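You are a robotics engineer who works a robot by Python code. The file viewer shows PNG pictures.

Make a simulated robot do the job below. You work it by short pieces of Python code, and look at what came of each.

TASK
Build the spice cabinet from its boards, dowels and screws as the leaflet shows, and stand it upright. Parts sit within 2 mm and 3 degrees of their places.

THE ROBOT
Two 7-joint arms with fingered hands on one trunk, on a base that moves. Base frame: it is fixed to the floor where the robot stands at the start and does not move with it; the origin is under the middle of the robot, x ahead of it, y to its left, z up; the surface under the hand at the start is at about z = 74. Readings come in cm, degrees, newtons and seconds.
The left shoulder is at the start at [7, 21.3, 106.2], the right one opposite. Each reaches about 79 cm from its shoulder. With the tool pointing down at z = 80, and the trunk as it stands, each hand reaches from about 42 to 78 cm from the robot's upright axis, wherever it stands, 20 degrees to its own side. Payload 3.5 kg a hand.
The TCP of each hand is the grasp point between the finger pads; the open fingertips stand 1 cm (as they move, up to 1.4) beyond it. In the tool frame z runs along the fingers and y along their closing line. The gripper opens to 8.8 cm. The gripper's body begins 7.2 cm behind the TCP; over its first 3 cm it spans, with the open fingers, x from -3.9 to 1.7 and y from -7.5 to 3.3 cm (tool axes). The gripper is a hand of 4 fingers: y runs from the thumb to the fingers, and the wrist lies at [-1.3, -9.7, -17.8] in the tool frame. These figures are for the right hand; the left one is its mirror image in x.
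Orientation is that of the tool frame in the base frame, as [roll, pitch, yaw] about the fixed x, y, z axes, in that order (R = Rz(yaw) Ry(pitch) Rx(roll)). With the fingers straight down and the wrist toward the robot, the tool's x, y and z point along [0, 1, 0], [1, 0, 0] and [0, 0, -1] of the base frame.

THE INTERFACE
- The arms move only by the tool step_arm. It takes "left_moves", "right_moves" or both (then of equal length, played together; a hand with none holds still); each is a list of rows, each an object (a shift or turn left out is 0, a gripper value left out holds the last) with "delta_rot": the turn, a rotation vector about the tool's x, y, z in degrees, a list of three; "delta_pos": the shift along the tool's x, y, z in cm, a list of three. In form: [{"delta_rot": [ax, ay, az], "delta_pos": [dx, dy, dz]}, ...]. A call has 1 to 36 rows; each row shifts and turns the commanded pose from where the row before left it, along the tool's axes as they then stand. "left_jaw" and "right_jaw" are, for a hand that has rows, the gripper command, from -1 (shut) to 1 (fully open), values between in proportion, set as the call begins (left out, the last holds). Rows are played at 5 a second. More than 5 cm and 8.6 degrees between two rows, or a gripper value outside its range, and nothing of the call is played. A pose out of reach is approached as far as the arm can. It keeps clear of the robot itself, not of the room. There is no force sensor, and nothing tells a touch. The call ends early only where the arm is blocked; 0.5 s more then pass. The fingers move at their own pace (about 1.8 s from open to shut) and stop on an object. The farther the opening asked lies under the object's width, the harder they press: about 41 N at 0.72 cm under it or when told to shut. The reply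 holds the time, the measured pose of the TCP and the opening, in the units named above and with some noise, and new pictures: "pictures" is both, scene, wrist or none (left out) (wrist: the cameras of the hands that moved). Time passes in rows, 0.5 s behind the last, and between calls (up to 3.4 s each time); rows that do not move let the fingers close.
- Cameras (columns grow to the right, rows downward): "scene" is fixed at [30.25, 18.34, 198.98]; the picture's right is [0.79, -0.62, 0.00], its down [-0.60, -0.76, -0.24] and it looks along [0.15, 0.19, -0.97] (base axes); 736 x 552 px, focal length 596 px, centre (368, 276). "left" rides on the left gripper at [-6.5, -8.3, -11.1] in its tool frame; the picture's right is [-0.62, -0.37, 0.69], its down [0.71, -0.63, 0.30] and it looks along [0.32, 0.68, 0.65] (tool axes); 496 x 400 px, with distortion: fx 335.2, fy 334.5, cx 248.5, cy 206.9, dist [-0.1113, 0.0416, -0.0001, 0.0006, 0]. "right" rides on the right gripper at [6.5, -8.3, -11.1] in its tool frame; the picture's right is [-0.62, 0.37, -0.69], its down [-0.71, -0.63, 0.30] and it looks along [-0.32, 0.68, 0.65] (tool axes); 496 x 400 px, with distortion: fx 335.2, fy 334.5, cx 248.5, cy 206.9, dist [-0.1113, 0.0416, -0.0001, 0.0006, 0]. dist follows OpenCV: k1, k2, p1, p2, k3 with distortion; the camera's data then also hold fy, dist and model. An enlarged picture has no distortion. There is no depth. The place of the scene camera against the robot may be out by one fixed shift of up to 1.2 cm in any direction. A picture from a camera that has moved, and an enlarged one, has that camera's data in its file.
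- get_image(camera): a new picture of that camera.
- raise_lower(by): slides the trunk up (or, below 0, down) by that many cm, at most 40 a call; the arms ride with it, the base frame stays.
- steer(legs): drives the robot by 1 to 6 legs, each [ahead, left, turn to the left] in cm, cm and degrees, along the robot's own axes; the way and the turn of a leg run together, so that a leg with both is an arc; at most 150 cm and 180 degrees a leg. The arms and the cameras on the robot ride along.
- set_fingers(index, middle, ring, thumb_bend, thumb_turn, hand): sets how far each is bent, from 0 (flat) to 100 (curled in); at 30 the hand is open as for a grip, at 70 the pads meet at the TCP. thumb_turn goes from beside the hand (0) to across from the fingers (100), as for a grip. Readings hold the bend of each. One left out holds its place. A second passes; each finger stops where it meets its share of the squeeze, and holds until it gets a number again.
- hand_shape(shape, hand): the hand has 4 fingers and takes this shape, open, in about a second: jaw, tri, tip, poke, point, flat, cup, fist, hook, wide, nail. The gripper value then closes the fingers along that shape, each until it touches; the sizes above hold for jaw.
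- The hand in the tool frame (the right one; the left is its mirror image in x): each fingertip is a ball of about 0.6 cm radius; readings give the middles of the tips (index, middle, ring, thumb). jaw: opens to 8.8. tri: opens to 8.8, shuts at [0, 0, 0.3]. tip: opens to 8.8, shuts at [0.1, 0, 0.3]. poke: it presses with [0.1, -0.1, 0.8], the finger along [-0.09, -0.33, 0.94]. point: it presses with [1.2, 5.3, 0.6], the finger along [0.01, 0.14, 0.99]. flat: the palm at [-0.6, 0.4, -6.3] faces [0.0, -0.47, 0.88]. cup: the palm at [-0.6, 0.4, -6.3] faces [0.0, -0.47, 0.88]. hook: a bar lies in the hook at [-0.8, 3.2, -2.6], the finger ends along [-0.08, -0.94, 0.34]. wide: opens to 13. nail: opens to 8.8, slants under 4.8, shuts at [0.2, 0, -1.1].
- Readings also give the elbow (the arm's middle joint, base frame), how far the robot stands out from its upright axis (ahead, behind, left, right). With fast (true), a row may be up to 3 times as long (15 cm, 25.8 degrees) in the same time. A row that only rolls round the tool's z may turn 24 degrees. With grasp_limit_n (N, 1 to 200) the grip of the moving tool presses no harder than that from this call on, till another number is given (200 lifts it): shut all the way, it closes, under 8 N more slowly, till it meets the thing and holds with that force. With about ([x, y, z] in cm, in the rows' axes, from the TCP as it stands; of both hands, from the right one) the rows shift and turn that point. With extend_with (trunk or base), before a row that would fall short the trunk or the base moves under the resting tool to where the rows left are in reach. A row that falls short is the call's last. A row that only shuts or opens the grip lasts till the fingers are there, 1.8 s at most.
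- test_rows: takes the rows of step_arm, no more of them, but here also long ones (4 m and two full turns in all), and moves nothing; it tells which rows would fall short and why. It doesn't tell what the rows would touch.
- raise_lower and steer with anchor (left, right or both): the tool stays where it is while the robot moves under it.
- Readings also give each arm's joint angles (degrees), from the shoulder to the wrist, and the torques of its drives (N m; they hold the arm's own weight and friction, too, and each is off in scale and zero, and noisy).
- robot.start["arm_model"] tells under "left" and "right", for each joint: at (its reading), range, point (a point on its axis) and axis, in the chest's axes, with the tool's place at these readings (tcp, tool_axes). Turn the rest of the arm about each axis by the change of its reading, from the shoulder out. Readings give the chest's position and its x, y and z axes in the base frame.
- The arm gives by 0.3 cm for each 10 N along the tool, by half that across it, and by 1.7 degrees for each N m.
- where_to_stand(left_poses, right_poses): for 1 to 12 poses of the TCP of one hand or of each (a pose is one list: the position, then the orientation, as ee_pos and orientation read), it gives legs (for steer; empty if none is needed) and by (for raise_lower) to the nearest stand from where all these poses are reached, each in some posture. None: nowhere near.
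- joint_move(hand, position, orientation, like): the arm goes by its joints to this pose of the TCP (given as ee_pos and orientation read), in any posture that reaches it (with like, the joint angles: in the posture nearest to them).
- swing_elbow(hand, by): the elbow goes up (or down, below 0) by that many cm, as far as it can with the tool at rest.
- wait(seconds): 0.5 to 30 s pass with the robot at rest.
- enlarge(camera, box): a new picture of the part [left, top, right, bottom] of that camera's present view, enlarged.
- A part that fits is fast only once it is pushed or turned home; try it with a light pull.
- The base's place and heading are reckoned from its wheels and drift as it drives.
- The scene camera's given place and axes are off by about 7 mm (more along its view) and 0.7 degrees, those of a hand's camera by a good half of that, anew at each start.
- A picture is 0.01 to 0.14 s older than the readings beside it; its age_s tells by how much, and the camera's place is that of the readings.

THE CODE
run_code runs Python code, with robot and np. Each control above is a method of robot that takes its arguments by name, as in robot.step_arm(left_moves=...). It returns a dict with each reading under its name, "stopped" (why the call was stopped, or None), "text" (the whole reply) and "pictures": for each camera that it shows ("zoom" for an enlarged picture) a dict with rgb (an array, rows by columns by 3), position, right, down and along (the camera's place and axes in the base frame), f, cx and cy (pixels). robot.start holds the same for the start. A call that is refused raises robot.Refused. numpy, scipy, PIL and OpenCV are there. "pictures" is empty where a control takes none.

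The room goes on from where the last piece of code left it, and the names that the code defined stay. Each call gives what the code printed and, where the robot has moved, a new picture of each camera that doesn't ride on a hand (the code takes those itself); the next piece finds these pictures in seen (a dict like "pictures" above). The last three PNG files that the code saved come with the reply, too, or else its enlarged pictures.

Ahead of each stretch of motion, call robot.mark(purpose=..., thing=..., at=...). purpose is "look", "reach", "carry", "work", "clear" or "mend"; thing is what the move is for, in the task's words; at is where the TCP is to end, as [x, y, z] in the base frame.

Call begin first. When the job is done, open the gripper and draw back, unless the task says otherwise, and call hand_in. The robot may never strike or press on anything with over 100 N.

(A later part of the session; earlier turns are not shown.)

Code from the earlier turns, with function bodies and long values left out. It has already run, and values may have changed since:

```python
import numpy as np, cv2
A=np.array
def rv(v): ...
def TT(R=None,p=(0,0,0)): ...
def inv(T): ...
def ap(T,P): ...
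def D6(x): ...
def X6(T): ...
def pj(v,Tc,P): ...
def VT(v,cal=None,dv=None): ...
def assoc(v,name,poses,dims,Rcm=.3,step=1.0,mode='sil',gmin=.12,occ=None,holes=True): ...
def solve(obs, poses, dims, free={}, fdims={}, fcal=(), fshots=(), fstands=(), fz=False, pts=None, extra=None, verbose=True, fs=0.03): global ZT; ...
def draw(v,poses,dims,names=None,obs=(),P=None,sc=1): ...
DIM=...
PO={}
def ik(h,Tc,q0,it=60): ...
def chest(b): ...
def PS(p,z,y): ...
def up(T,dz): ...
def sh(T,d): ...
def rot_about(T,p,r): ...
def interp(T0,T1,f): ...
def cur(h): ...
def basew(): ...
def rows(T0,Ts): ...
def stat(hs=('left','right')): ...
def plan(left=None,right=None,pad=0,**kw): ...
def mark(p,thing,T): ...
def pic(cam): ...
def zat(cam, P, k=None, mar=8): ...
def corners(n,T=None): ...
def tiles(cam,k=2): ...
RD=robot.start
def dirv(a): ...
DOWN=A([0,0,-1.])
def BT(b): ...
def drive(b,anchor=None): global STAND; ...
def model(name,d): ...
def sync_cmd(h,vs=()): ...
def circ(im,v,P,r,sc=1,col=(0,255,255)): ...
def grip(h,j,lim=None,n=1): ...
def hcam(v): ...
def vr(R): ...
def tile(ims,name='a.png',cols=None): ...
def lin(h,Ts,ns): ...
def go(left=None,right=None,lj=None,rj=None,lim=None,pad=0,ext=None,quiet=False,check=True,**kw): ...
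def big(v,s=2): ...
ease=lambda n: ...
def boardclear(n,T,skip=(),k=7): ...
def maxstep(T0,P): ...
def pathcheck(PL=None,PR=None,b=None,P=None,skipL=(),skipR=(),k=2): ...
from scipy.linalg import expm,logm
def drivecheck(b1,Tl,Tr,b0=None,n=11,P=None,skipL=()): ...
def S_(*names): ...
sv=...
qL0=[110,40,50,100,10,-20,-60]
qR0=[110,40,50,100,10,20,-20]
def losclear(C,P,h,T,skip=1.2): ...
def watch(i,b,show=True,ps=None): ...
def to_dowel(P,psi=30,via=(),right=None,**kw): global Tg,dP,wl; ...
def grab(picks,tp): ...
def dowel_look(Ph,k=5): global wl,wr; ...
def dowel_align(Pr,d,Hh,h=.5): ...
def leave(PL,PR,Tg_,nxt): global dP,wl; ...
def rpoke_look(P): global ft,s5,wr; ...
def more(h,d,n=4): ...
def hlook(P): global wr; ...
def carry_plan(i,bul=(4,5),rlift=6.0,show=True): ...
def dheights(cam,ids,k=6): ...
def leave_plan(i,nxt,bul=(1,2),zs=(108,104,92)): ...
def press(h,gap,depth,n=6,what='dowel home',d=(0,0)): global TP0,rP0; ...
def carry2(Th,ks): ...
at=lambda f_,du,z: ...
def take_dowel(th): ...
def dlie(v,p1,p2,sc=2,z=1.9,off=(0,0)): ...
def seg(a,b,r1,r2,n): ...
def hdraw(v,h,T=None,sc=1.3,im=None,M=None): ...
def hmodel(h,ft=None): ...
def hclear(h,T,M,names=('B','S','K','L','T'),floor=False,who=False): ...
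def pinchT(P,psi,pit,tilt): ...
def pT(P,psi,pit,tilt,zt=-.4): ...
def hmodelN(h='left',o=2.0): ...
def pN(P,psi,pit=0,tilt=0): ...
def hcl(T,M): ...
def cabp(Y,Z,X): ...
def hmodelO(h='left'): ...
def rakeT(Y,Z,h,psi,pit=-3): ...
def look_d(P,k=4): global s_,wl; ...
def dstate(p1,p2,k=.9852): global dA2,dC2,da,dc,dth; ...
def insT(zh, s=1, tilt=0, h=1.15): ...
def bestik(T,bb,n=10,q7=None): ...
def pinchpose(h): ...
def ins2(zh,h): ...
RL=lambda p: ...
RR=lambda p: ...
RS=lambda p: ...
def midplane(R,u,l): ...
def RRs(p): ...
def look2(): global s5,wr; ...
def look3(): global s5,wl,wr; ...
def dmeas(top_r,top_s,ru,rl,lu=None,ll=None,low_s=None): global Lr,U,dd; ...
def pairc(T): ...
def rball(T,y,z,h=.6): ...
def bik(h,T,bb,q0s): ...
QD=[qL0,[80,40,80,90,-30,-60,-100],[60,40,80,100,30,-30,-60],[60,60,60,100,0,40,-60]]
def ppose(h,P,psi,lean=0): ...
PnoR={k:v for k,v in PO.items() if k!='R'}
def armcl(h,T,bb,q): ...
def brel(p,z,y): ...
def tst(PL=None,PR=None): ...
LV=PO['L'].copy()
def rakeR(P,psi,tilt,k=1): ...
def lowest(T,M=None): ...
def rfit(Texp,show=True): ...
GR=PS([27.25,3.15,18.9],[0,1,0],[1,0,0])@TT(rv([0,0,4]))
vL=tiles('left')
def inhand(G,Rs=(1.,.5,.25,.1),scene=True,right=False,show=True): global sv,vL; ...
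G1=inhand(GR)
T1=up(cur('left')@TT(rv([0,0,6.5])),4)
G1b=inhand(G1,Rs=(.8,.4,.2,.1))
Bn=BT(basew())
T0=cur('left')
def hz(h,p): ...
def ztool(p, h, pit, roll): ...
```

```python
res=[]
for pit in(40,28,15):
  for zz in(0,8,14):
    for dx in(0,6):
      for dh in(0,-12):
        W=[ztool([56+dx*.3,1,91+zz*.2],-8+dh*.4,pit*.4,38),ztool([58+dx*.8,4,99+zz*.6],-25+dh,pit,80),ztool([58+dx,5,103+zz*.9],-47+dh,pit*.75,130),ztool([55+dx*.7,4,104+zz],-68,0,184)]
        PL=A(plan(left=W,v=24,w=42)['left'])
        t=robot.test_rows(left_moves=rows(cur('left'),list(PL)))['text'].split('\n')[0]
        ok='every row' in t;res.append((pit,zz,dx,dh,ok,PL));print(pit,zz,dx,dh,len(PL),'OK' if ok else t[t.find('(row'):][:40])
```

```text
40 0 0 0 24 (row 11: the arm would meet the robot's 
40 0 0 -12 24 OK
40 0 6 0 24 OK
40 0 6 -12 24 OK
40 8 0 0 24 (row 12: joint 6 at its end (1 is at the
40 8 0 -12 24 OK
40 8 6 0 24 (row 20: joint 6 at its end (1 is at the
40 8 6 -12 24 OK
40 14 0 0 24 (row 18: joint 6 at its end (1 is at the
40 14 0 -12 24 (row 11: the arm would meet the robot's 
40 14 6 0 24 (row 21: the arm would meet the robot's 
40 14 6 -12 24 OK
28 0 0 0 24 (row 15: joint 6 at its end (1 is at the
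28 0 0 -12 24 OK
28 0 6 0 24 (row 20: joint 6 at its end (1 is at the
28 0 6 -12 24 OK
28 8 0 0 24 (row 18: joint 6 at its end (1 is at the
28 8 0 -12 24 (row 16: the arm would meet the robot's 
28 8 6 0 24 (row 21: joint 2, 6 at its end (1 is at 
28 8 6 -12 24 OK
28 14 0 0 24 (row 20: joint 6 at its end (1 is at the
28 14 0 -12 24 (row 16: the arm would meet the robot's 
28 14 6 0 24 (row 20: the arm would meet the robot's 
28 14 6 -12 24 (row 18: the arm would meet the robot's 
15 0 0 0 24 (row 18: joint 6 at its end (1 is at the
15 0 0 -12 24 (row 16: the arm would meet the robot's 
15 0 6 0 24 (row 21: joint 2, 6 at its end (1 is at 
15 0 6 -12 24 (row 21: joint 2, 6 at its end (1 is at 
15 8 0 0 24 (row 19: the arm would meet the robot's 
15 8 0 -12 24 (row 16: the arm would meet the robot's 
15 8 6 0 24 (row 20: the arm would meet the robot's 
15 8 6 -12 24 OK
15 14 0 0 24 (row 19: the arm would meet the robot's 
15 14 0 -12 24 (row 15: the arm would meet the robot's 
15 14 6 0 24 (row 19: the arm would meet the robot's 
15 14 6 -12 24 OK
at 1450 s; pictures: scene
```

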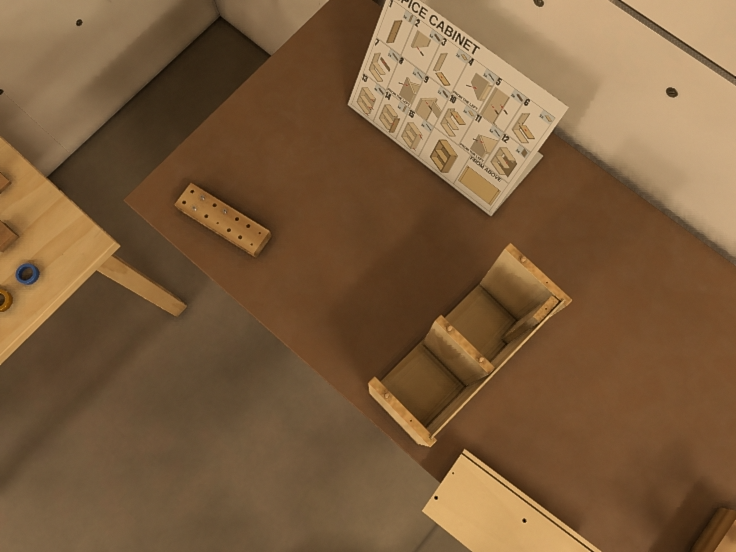

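```python
res=[]
for pit in(38,26):
  for h2 in(-45,-58,-70):
    for dx,dy in((0,0),(4,0),(2,-6)):
        W=[ztool([55+dx*.3,-1+dy*.4,91],h2*.4,pit*.4,36),ztool([54+dx,-3+dy,101],h2,pit,80),ztool([53+dx,0+dy*.6,107],(h2-72*2)/3,pit*.75,130),ztool([52+dx,3,110],-72,0,184)]
        PL=A(plan(left=W,v=24,w=42)['left'])
        t=robot.test_rows(left_moves=rows(cur('left'),list(PL)))['text'].split('\n')[0]
        ok='every row' in t;res.append(PL);print(len(res)-1,pit,h2,dx,dy,len(PL),'OK' if ok else t[t.find('(row'):][:40],'board %.1f'%min(boardclear('R',T@inv(G)) for T in PL[2::2] for G in(GR,G1b)))
q=RD['left_joint angles']
for T in res[4][::2]:
    q,e,m,_=ik('left',inv(chest(basew()))@T,q,40);print(np.round(q).astype(int),round(m))
```

```text
0 38 -45 0 0 24 OK board 6.3
1 38 -45 4 0 24 OK board 6.2
2 38 -45 2 -6 24 OK board 5.2
3 38 -58 0 0 25 OK board 6.3
4 38 -58 4 0 25 OK board 6.2
5 38 -58 2 -6 25 OK board 5.3
6 38 -70 0 0 26 OK board 6.3
7 38 -70 4 0 26 OK board 6.2
8 38 -70 2 -6 26 OK board 6.3
9 26 -45 0 0 24 OK board 6.4
10 26 -45 4 0 24 OK board 6.3
11 26 -45 2 -6 24 OK board 6.3
12 26 -58 0 0 25 OK board 6.3
13 26 -58 4 0 25 OK board 6.2
14 26 -58 2 -6 25 OK board 6.3
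15 26 -70 0 0 26 OK board 6.2
16 26 -70 4 0 26 OK board 6.2
17 26 -70 2 -6 26 OK board 6.2
[ 23  -5 120  92 -76  58 -30] 8
[ 21  -5 122  96 -74  50 -41] 10
[ 24   0 118 100 -70  45 -46] 14
[ 31   8 111 100 -65  37 -41] 19
[ 37  13 105  96 -61  25 -34] 23
[ 43  15 102  91 -59  14 -34] 25
[ 44  16 103  88 -60   4 -44] 24
[ 45  18 104  87 -60  -4 -55] 24
[ 48  22 104  86 -60 -11 -63] 24
[ 54  27 100  84 -58 -19 -69] 26
[ 60  32  96  83 -56 -25 -75] 28
[ 68  37  91  83 -53 -31 -82] 31
[ 72  38  88  83 -51 -32 -86] 33
at 1450 s; pictures: scene
```

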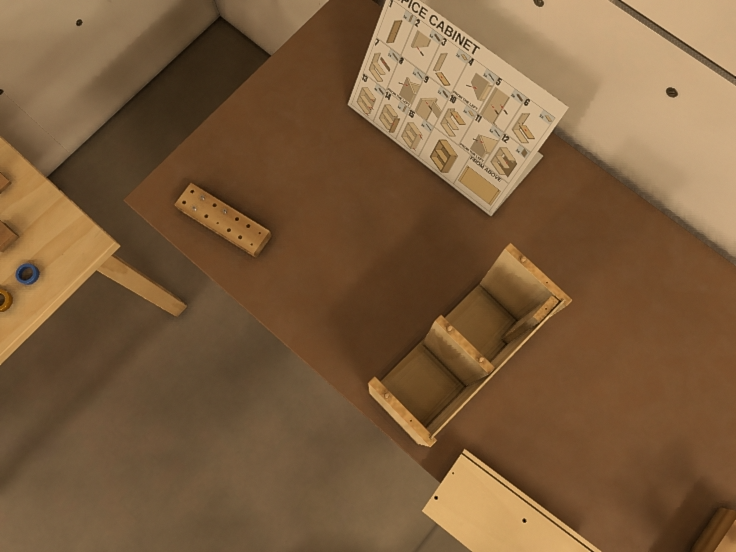

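```python
PL=res[4];pathcheck(PL,k=2,skipL=('R',),P=PnoR)
mark('carry','right side board (turn it over)',PL[-1])
go(left=PL,pad=1)
print(RD['left_fingertips'],RD['left_bend'])
tile([big(pic('left'))],'a.png')
```

```text
margin L [8, 10, 14, 19, 23, 25, 24, 24, 24, 26, 28, 31, 33]
margin R [19, 19, 19, 19, 19, 19, 19, 19, 19, 19, 19, 19, 19]
world L [2, 4, 9, 14, 16, 16, 16, 15, 15, 14, 11, 8, 7]
world R [10, 10, 10, 10, 10, 10, 10, 10, 10, 10, 10, 10, 10]
pair [23, 23, 23, 25, 26, 28, 30, 31, 32, 34, 35, 37, 38]
left t 1456 p [ 33.34 -20.35 109.85] dp [ 0.04  0.1  -0.15] dr [ 0.05 -0.09 -0.2 ] open 0.08 q [77, 38, 79, 80, -59, -30, -80] elb [  2.   8. 104.]
[[-0.43, -0.19, 0.01], [1.18, 0.63, 0.27], [2.46, 1.63, 0.11], [2.22, -0.96, -0.34]] [73.0, 69.0, 61.0, 64.0, 100.0]
at 1456 s; pictures: scene, a.png
```

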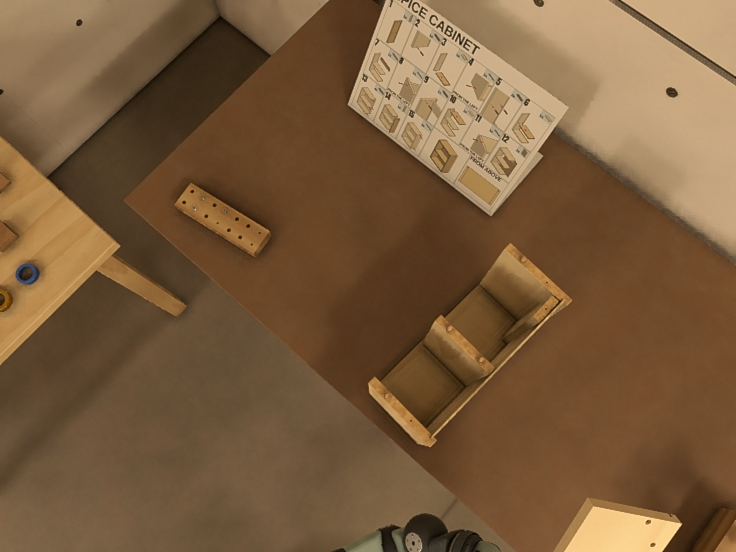

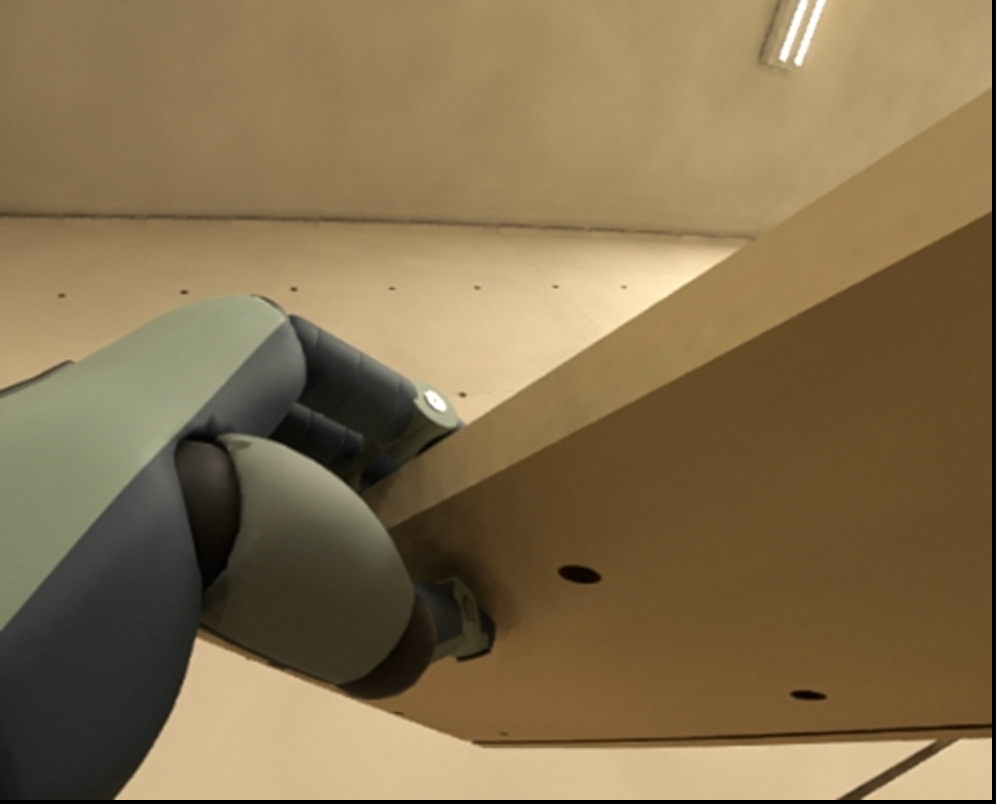

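```python
vl_=pic('left');Hc=hcam(vl_)
S_('pfit','presid')
from scipy.optimize import least_squares
def rpts(obs,T0,prior=1e-3):
    # obs: (view,pixel,cab point)
    def f(x):
        T=T0@D6(x);return np.concatenate([(pj(v,VT(v),ap(T,p))[0]-q)/v['f']*20 for v,q,p in obs]+[x*prior])
    r=least_squares(f,np.zeros(6));print('resid',np.round(r.fun[:-6],3));return T0@D6(r.x)
s0=pic('scene');px=lambda u,w,sc=2:(A([u,w])+.5)/sc-.5
G0=GR@TT(None,[1.5,0,0])@TT(rv([0,0,-36]))@TT(None,[-1.5,0,0])
T_=rpts([(vl_,px(580,574),[26.5,3,15.75]),(vl_,px(807,695),[26.5,10.1,15.75]),(vl_,px(503,734),[26.5,11.95,29.8]),(vl_,px(399,713),[26.5,9,33.25]),(vl_,px(478,746),[26.5,14,34]),(s0,A([648,521]),[28,9,33.25]),(s0,A([653,545]),[28,11.95,29.8])],Hc@inv(G0))
G2_=inhand(inv(T_)@Hc,Rs=(.4,.2,.1));print('vs nominal',X6(inv(GR)@G2_).round(1));print(corners('R').round(1))
print('tips in board',ap(G2_,A(RD['left_fingertips'])).round(2),RD['left_joint torques'])
```

```text
(f, x0, pts=(), lines=(), sig=None)
resid [ 0.022  0.003 -0.028  0.003 -0.015 -0.039 -0.063 -0.041  0.13   0.038
 -0.034 -0.038 -0.039 -0.082]
edges 135 med 0.009 p90 0.028 | pts 3 med 0.005 max 0.097
grip change (tool axes) [ 0.1   0.08  0.01 -0.33  0.78  0.09] grip [28.22  3.29 18.56] board normal [-0.366 -0.528  0.766]
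picture scaled by 0.9852
vs nominal [ -0.3   1.    0.1 -19.4   6.9 -34.7]
[[ 17.3 -21.   99.6]
 [ 44.9 -13.4 118. ]
 [ 23.7 -32.5  94.8]
 [ 51.3 -24.9 113.2]
 [ 16.8 -21.8 100.7]
 [ 44.3 -14.2 119.2]
 [ 23.2 -33.3  95.9]
 [ 50.7 -25.7 114.3]]
tips in board [[28.29  3.37 18.1 ]
 [28.19  3.31 19.92]
 [28.29  2.8  21.47]
 [26.2   3.28 19.93]] [16.73, 0.1, 9.01, 1.1, -1.98, 0.49, 0.1]
at 1456 s; pictures: a.png
```

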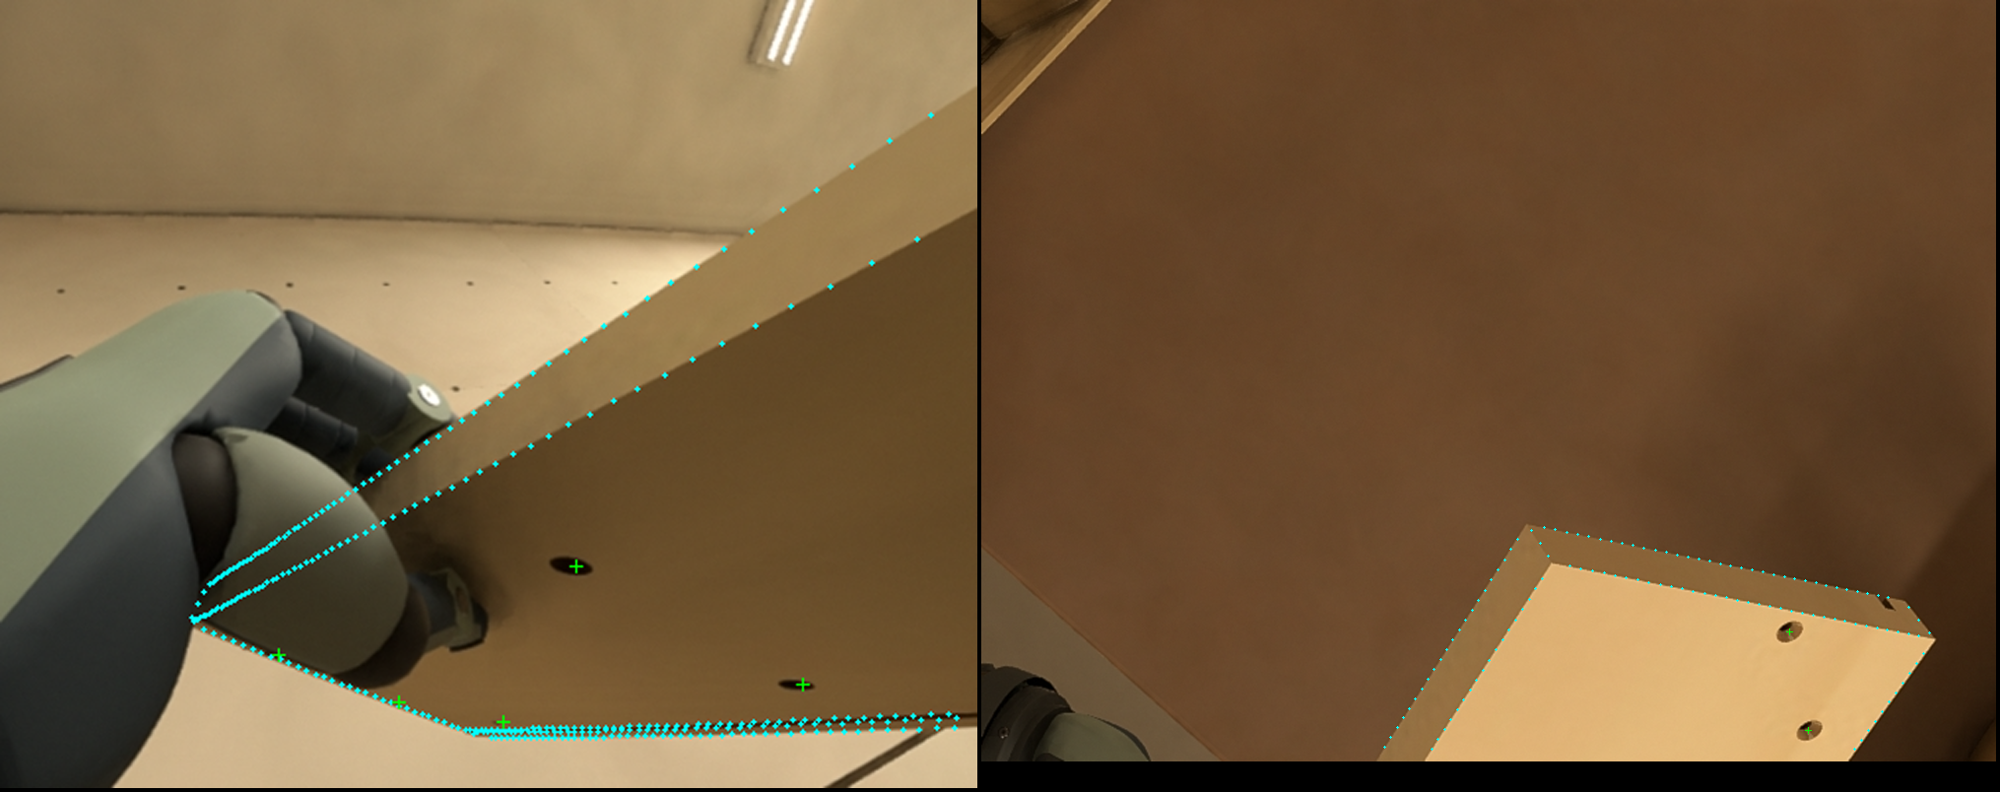

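```python
T1=sh(cur('left'),[8,0,1]);mark('carry','right side board',up(LV@GR,1))
go(left=A([interp(cur('left'),T1,f) for f in ease(5)]))
print(RD['left_fingertips'],RD['left_bend']);G3_=inhand(G2_,Rs=(.8,.4,.2,.1))
```

```text
left t 1458 p [ 41.28 -20.5  111.14] dp [-0.03 -0.06  0.14] dr [ 0.05 -0.09 -0.2 ] open 0.1 q [74, 19, 93, 45, -58, -45, -67] elb [  8.  -0. 102.]
[[-0.42, -0.1, -0.03], [1.12, 0.81, 0.24], [2.46, 1.63, 0.11], [2.08, -0.94, -0.31]] [73.0, 68.0, 61.0, 64.0, 100.0]
edges 148 med 0.016 p90 0.084 | pts 3 med 0.014 max 0.085
grip change (tool axes) [ 0.   -0.12 -0.12 -0.07 -1.76 -0.  ] grip [28.08  3.22 18.48] board normal [-0.351 -0.538  0.767]
picture scaled by 0.9852
at 1458 s; pictures: scene, a.png
```

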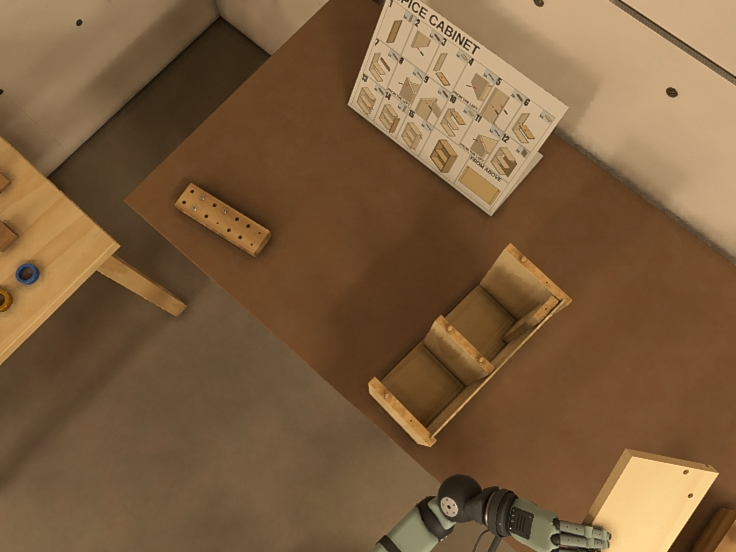

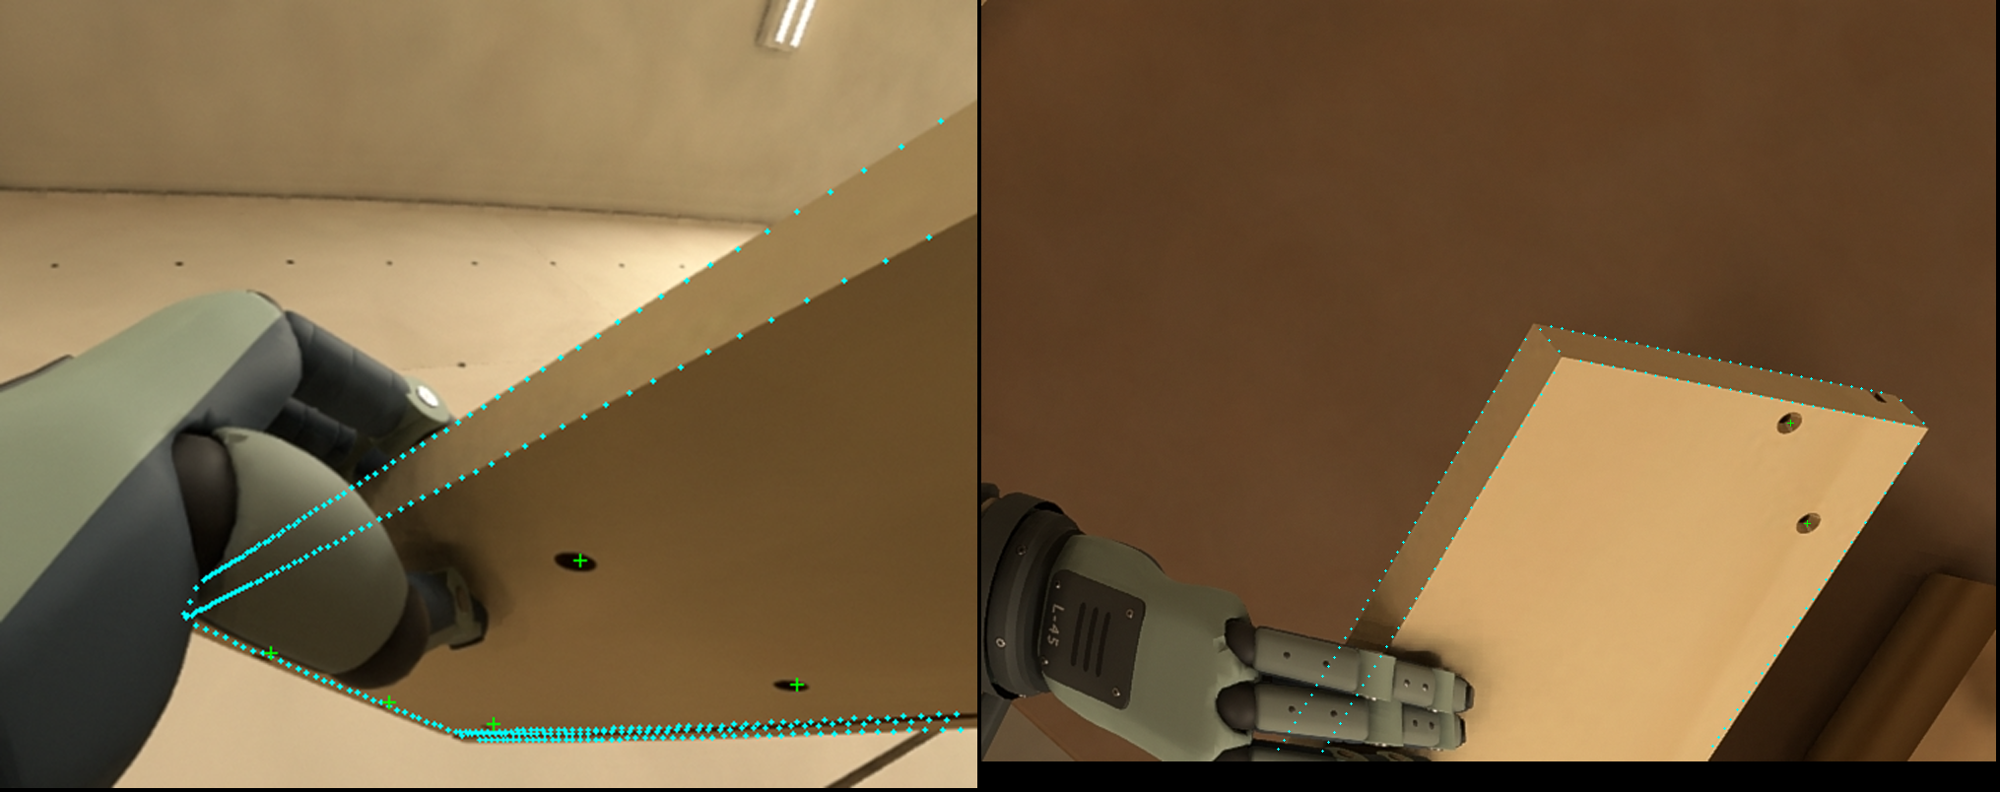

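```python
GP=LV@G3_;print(GP.round(2))
Hs4=[ap(LV,[28,5,1.5]),ap(LV,[28,6.5,15.75]),ap(LV,[28,5,32.5])]
for bb in([8,28,-20,110],[8,24,-20,110],[5,28,-20,110],[12,26,-20,110],[8,20,-10,110],[8,30,-30,110],[12,22,-15,110],[8,28,-20,120]):
    o=[bik('left',up(GP,d),bb,[RD['left_joint angles'],QD[1]])[0] for d in(0,8)]
    pr=[max((bik('right',ppose('right',P+[0,0,.6],ps),bb,[qR0])[0],ps) for ps in(10,40,70)) for P in Hs4]
    pl=[max((bik('left',ppose('left',P+[0,0,.6],ps),bb,[qL0])[0],ps) for ps in(-20,-50,-80)) for P in Hs4]
    print(bb,o,'R',pr,'L',pl,'rel',ap(inv(BT(bb)),GP[:3,3]).round(0))
ML=hmodel('left');print([hclear('left',up(GP,d),ML,names=('B','S','T','K','Ra'),who=True) for d in(0,1)])
```

```text
[[ 8.6000e-01  5.1000e-01  8.0000e-02  5.6530e+01]
 [-9.0000e-02  3.1000e-01 -9.5000e-01  1.3160e+01]
 [-5.1000e-01  8.0000e-01  3.1000e-01  1.0207e+02]
 [ 0.0000e+00  0.0000e+00  0.0000e+00  1.0000e+00]]
[8, 28, -20, 110] [25, 26] R [(17, 70), (48, 70), (38, 10)] L [(5, -20), (34, -80), (52, -50)] rel [ 51.   3. 102.]
[8, 24, -20, 110] [24, 25] R [(16, 70), (49, 70), (33, 10)] L [(-22, -80), (29, -80), (53, -80)] rel [ 49.   6. 102.]
[5, 28, -20, 110] [24, 26] R [(24, 70), (49, 70), (32, 10)] L [(10, -80), (41, -80), (49, -50)] rel [ 53.   4. 102.]
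[12, 26, -20, 110] [25, 23] R [(8, 70), (41, 70), (41, 40)] L [(-16, -20), (23, -80), (52, -80)] rel [ 46.   3. 102.]
[8, 20, -10, 110] [26, 28] R [(6, 70), (40, 70), (45, 40)] L [(3, -80), (35, -80), (50, -50)] rel [ 49.   2. 102.]
[8, 30, -30, 110] [21, 22] R [(27, 70), (44, 40), (24, 10)] L [(2, -20), (28, -80), (51, -80)] rel [ 50.  10. 102.]
[12, 22, -15, 110] [26, 23] R [(2, 70), (35, 70), (46, 40)] L [(-58, -20), (23, -80), (53, -80)] rel [ 45.   3. 102.]
[8, 28, -20, 120] [22, 24] R [(16, 70), (51, 70), (37, 10)] L [(4, -80), (33, -80), (51, -50)] rel [ 51.   3. 102.]
[(np.float64(-1.2068465981394783), 'S', [-0.2, -2.9, -4.2, 1.4]), (np.float64(-1.2068465981394783), 'S', [-0.2, -2.9, -4.2, 1.4])]
at 1458 s; pictures: none, as the robot has not moved
```

```python
b4=[6,28,-20,110];Bn=BT(basew());T0=cur('left')
T1=TT(T0[:3,:3],ap(Bn,[54,2,121]))
print((ap(T1@inv(G3_),ap(inv(PO['R']),corners('R')))[:,2].min()),bik('left',T1,basew(),[RD['left_joint angles']]))
dc_=drivecheck(b4,T1,cur('right'),P=PnoR)
G_l=np.real(logm(inv(Bn)@BT(b4)));print([round(boardclear('R',Bn@expm(G_l*f)@inv(Bn)@T1@inv(G3_)),1) for f in np.linspace(0,1,11)])
assert dc_>4
go(left=A([interp(T0,T1,f) for f in ease(6)]))
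drive(b4[:3])
print(RD['left_fingertips'],RD['left_bend']);stat()
tile([big(pic('left')),big(pic('right'))],'a.png')
```

```text
106.07800104315619 (36, [91, 42, 80, 94, -48, -19, -80])
[[ 13  10   7   6   5   5   6   7   7   9  11]
 [ 10  10  10  10  10  10  10  10  10  10  10]
 [-21 -20 -18 -17 -14 -12  -9  -6  -2   2   6]]
[29.1, 27.7, 24.4, 21.2, 17.9, 15.1, 12.0, 9.2, 7.1, 5.7, 5.1]
left t 1459 p [ 31.37 -21.81 120.99] dp [-0.16 -0.01 -0.01] dr [-0.  -0.  -0.2] open 0.13 q [93, 43, 79, 94, -50, -19, -78] elb [  1.  10. 111.]
base [  5.7  27.3 -20.3 110.1]
[[-0.41, -0.05, 0.17], [1.06, 0.84, 0.24], [2.39, 1.67, -0.08], [2.1, -0.86, -0.31]] [73.0, 69.0, 60.0, 64.0, 100.0]
left t 1464 p [ 57.64  10.9  121.02] dp [0.62 0.47 0.02] dr [-0. -0.  0.] open 0.2 q [93, 43, 79, 93, -50, -19, -78] elb [ 48.  54. 110.]
right t 1464 p [ 33.18 -25.27  84.55] dp [0.97 0.32 0.1 ] dr [-0.12  0.27  0.05] open 1.34 q [133, 93, 42, 125, 52, 33, -54] elb [ -3. -24. 109.]
at 1464 s; pictures: scene, a.png
```

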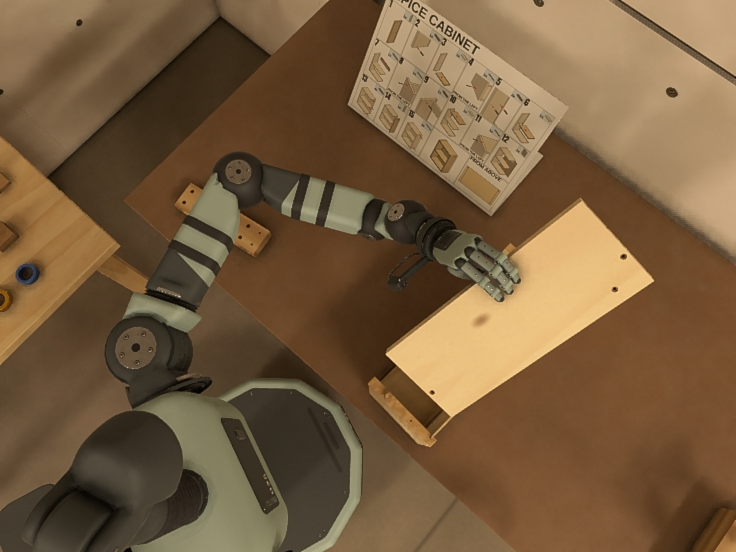

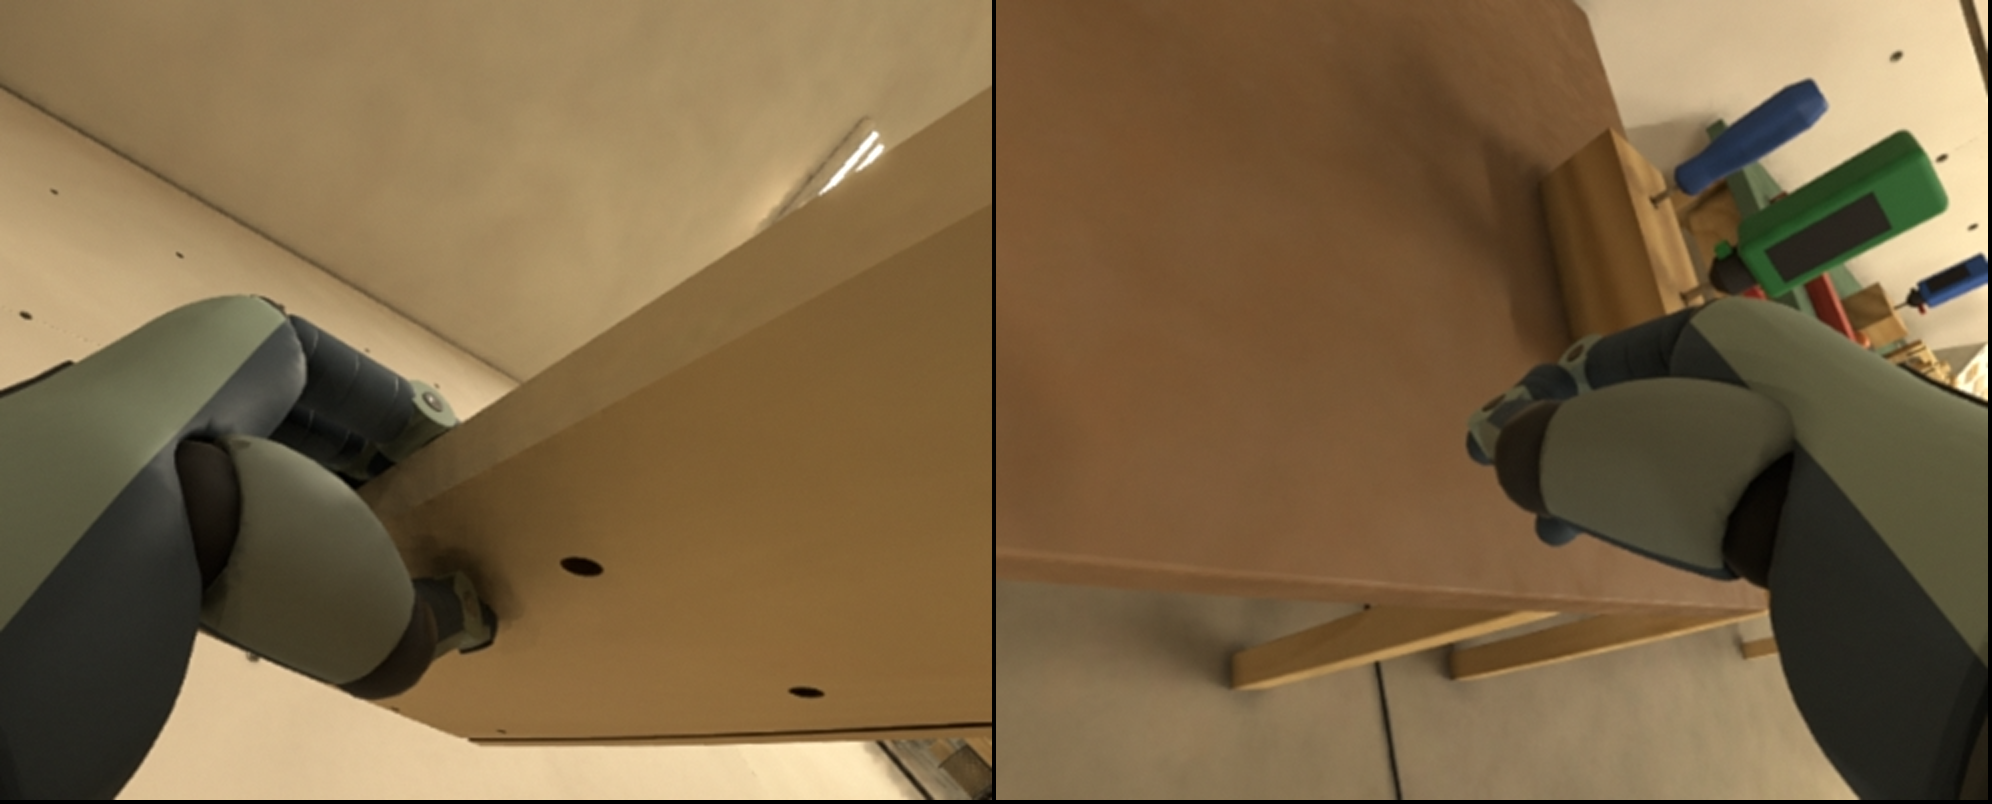

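```python
vL=tiles('left');s0=pic('scene');Hc=hcam(vL[0])
T_=rpts([(s0,A(q,float),p) for q,p in(((432,392),[28,9,.75]),((623,257),[28,9,33.25]),((614.5,289.5),[28,11.95,29.8]),((386,354),[28,0,0]),((653,281),[28,14,34]),((451,416),[28,14,0]))],Hc@inv(G3_),prior=.02)
print('FK vs scene',(ap(T_,G3_[:3,3])-Hc[:3,3]).round(2),vr(T_[:3,:3]@G3_[:3,:3]@Hc[:3,:3].T).round(1))
PO['R']=T_;sv=[zat('scene',corners('R'),mar=15)]
for Rc in(.5,.25,.12):
    ob=assoc(sv[0],'R',PO,DIM,Rc,mode='sil',step=.6);solve(ob,PO,DIM,{'R':'6'},fs=max(Rc/5,.025),verbose=Rc<.2)
Rs_=PO['R'].copy()
PO['R']=Hc@inv(G3_)
for Rc in(.4,.2,.1):
    ob=sum([assoc(v,'R',PO,DIM,Rc,mode='sil',step=.6) for v in vL],[]);solve(ob,PO,DIM,{'R':'6'},fs=max(Rc/5,.025),verbose=Rc<.15)
G4=inv(PO['R'])@Hc;print('grip change',X6(inv(G3_)@G4).round(2))
Hw=Rs_@G4;print('FK vs scene',(Hw[:3,3]-Hc[:3,3]).round(2),vr(Hw[:3,:3]@Hc[:3,:3].T).round(2))
iml=big(draw(pic('left'),PO,DIM,['R']));PO['R']=Rs_
tile([iml,draw(sv[0],PO,DIM,['R'],sc=1.4)],'a.png');S_('solve','sync_cmd','hcam','moveM')
```

```text
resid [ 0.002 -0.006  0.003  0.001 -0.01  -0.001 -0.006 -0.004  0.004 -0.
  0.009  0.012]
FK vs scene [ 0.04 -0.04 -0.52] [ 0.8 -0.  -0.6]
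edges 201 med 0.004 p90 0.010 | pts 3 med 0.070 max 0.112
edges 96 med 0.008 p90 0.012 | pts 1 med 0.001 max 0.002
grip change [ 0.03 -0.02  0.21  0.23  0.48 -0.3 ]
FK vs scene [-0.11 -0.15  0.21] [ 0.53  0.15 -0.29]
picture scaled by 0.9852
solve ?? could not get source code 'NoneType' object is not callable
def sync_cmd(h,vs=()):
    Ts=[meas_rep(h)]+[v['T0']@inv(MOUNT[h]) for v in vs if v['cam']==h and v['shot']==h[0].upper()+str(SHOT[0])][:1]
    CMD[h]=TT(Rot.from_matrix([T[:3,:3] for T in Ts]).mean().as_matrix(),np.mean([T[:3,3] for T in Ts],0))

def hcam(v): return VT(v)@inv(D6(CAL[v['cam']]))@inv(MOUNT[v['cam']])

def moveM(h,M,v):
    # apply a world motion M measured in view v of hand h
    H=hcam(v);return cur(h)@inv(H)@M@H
at 1464 s; pictures: a.png
```

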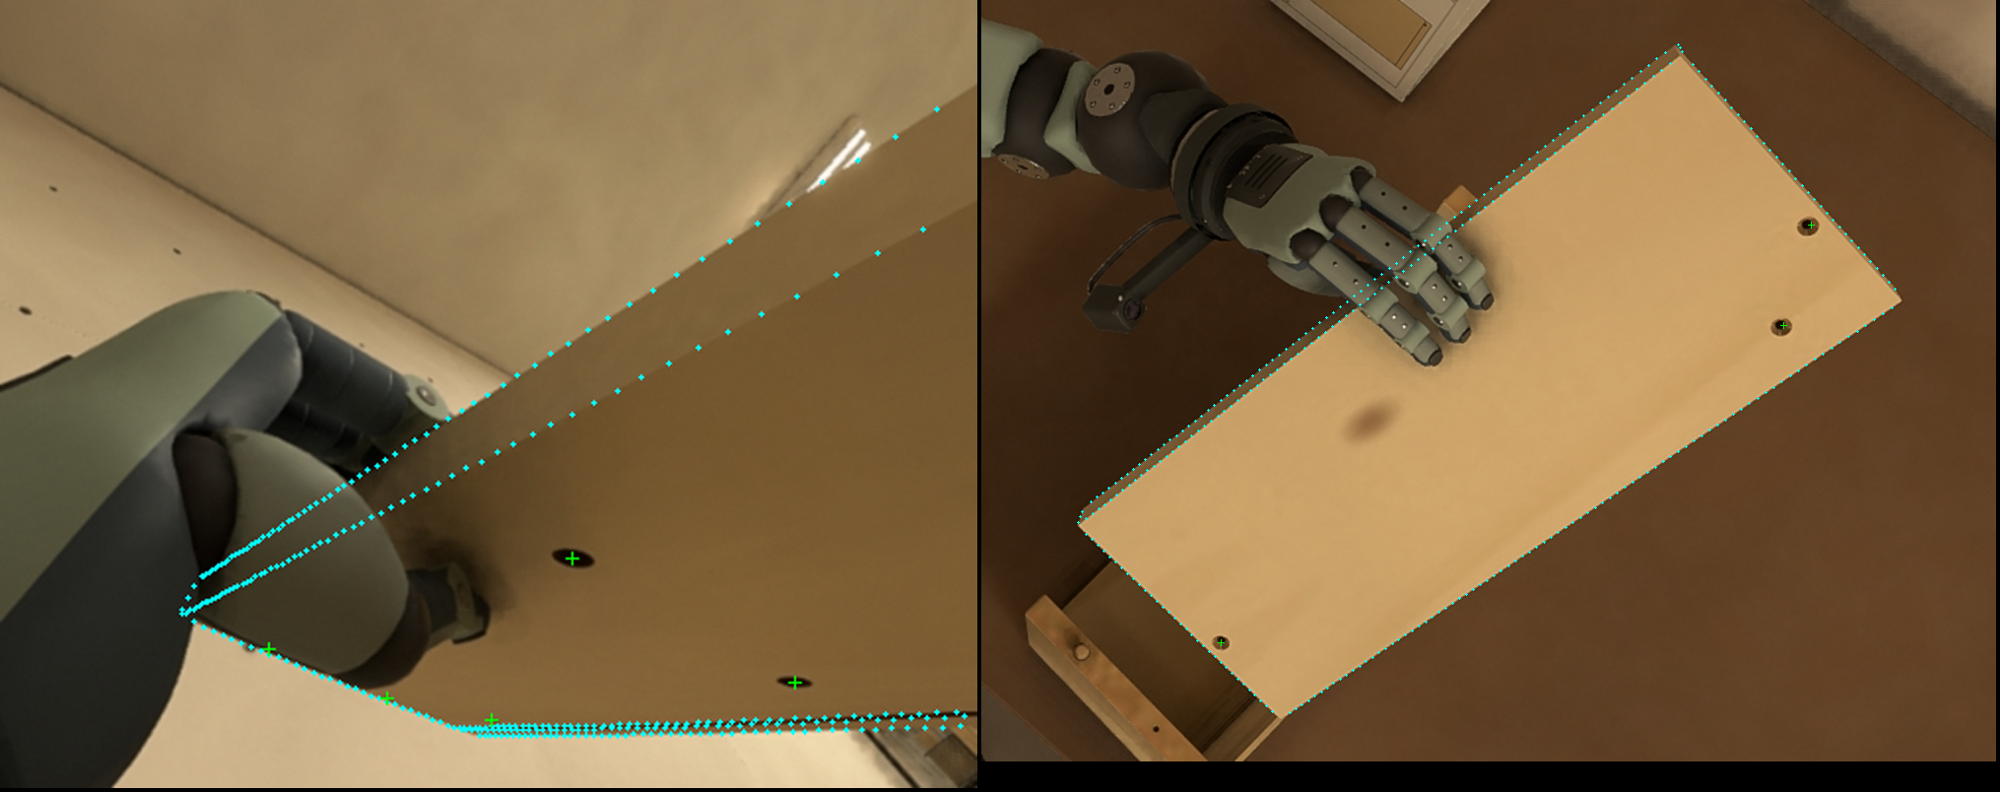

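```python
sync_cmd('left',vL);sync_cmd('right');print(model('S',DIM)['lo'],model('S',DIM)['hi'])
def thumbM():
    ft=A(RD['left_fingertips']);t=ft[3];M=hmodel('left')[:-7].tolist();mc=A([.48*t[0]-.1,-2.9,-4.25])
    return A(M+seg([-.3,-3,-8],mc,1.7,1.2,3)+seg(mc,t+[-.2*t[0],-1,-1.3],1.1,.85,3)+[[*t,.62]])
ML=thumbM()
Yc,Zc=LV[:3,1],LV[:3,2];piv=ap(LV,[26.5,3.5,.75])
def Rpose(roll,pit,h,dy=0,dz=0):
    # roll>0: T end up; pit>0: rear edge down; about the bottom dowel hole
    return sh(rot_about(rot_about(LV,piv,-pit*Zc*np.sign(np.cross(Zc,Yc)[2])),piv,roll*Yc*np.sign(np.cross(Yc,Zc)[2])),[0,0,h]+dy*Yc+dz*Zc)
Ra_=Rpose(18,3,2.2,0,-.3);print(ap(inv(LV)@Ra_,[[26.5,0,0],[26.5,14,0],[26.5,0,34]]).round(2))
T1=cur('left')@inv(Hc)@(Hc@inv(Hw))@Ra_@G4;T0=cur('left')
PL=A([interp(T0,T1,f) for f in ease(11)])
print([round(boardclear('R',T@inv(G4)),1) for T in PL],[round(float(hclear('left',T,ML,names=('B','S','T'))),1) for T in PL]);pathcheck(PL,P=PnoR,k=3)
mark('carry','right side board onto the dowels',up(LV,1.15)@GR)
go(left=PL,pad=1)
print(RD['left_fingertips'],RD['left_bend']);G5=inhand(G4,Rs=(.8,.4,.2,.1));print(ap(inv(LV)@PO['R'],[[26.5,3.5,.75],[26.5,14,0],[26.5,3.5,33.25]]).round(2))
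```

```text
[ 1.5   0.47 15.  ] [26.5  12.63 16.5 ]
[[28.64  0.   -0.32]
 [27.95 13.99 -0.09]
 [39.15  0.   32.02]]
[5.0, 4.7, 4.2, 3.6, 3.0, 2.4, 1.9, 1.6, 1.4, 1.3, 1.2] [9.0, 9.0, 9.0, 8.3, 7.4, 6.1, 4.7, 3.8, 3.5, 3.5, 3.3]
margin L [35, 32, 28, 26, 26]
margin R [20, 20, 20, 20, 20]
world L [11, 8, 4, 2, 2]
world R [10, 10, 10, 10, 10]
pair [40, 38, 35, 34, 34]
left t 1467 p [ 55.33  13.   109.42] dp [ 0.29 -0.02 -0.07] dr [ 0.31 -0.15  0.21] open 0.2 q [64, 37, 82, 96, -72, -18, -84] elb [46. 52. 99.]
[[-0.41, -0.05, 0.17], [1.06, 0.84, 0.24], [2.39, 1.67, -0.08], [2.0, -0.85, -0.31]] [73.0, 69.0, 60.0, 64.0, 100.0]
edges 183 med 0.013 p90 0.043 | pts 4 med 0.004 max 0.080
grip change (tool axes) [ 0.1   0.09  0.02 -0.61  0.46 -0.1 ] grip [28.15  3.41 18.66] board normal [-0.323 -0.03   0.946]
picture scaled by 0.9852
[[28.09  3.48  0.7 ]
 [27.28 13.96  0.17]
 [38.49  3.5  31.49]]
at 1467 s; pictures: scene, a.png
```

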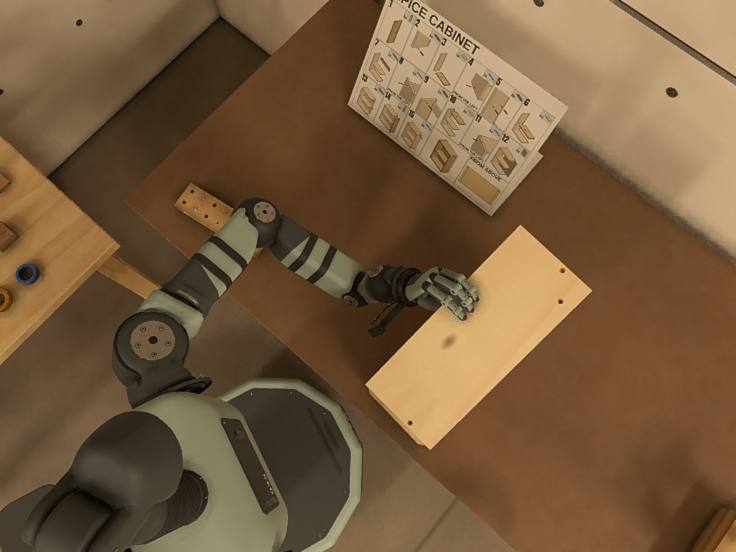

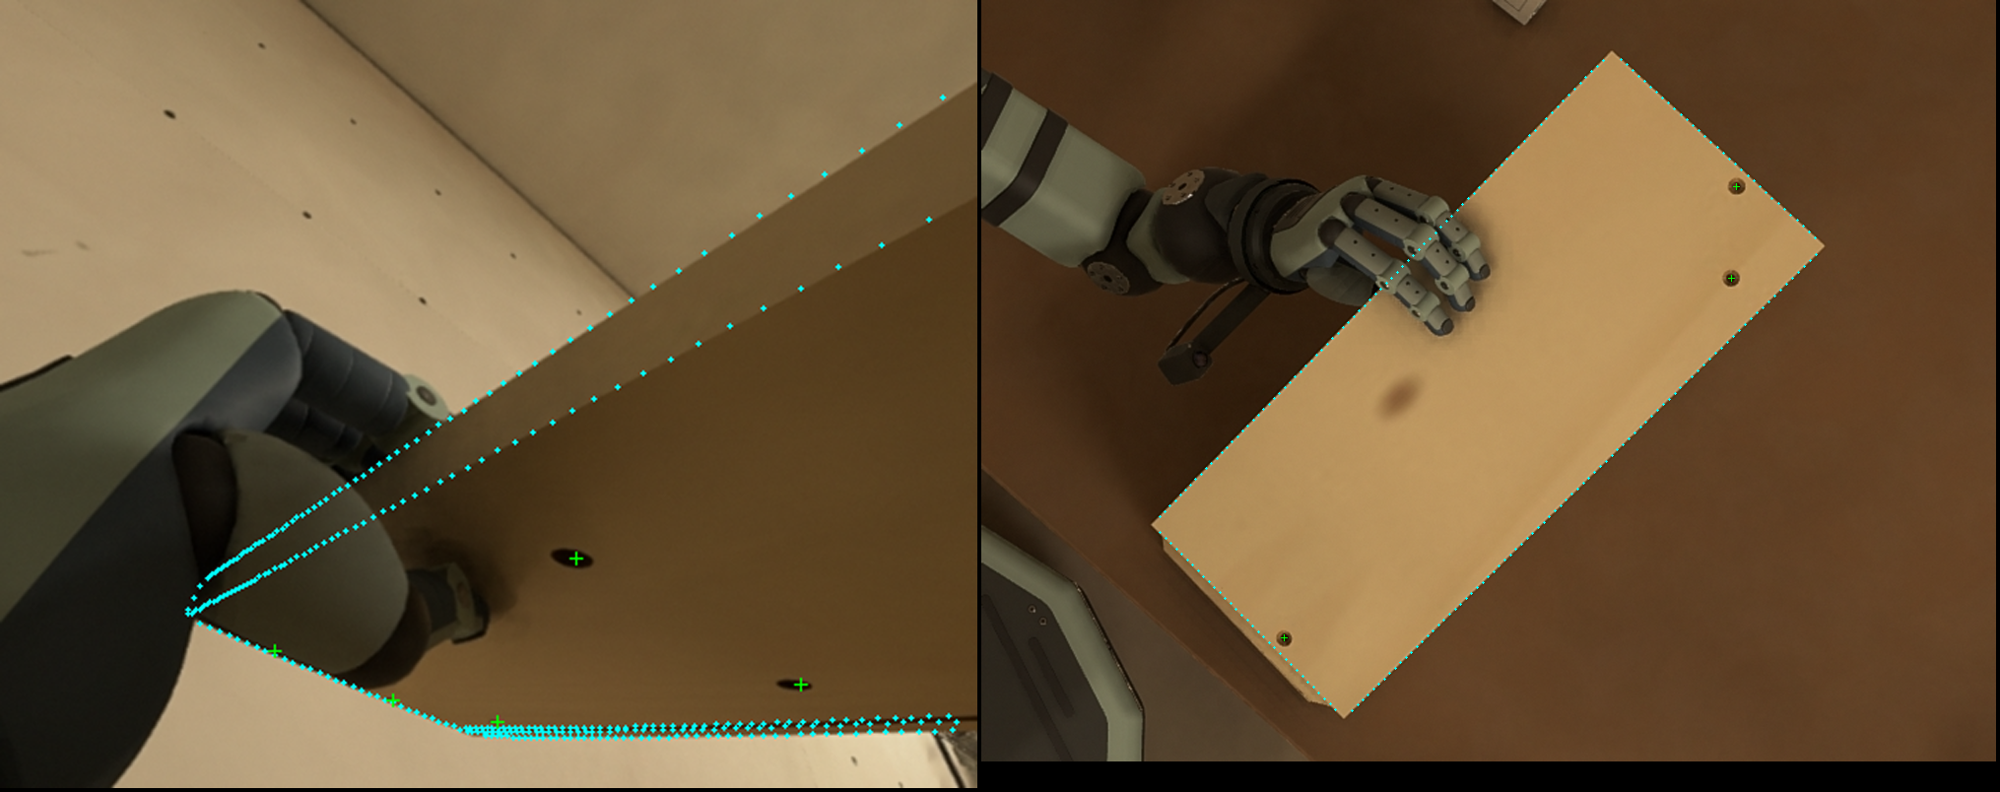

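```python
for h in(3,2,1.15,.7):
    T=up(LV,h)@G5;print(h,hclear('left',T,ML,names=('B','S','T'),who=True))
print(ap(G5,ML[-7:,:3]).round(1),ML[-7:,3])
vl_=pic('left');im=big(vl_,2).copy();Hc=hcam(vl_)
for p in ML[-7:]: circ(im,vl_,ap(Hc,p[:3]),p[3],2)
s_=zat('scene',ap(Hc,[0,-3,-5]),k=5);im2=big(s_,1.4).copy()
for p in ML[-7:]: circ(im2,s_,ap(PO['R']@G5,p[:3]),p[3],1.4)
tile([im,im2],'a.png')
```

```text
3 (np.float64(-0.24709555334284006), 'S', [0.9, -2.9, -4.2, 1.2])
2 (np.float64(-0.43423382460466164), 'S', [0.9, -2.9, -4.2, 1.2])
1.15 (np.float64(-0.43423382460466164), 'S', [0.9, -2.9, -4.2, 1.2])
0.7 (np.float64(-0.43423382460466164), 'S', [0.9, -2.9, -4.2, 1.2])
[[23.5 -3.  15.5]
 [23.8 -1.3 16.4]
 [24.1  0.5 17.3]
 [24.1  0.5 17.3]
 [24.7  1.5 18.1]
 [25.3  2.6 18.9]
 [26.3  3.4 20. ]] [1.7   1.45  1.2   1.1   0.975 0.85  0.62 ]
picture scaled by 0.9852
at 1467 s; pictures: a.png
```

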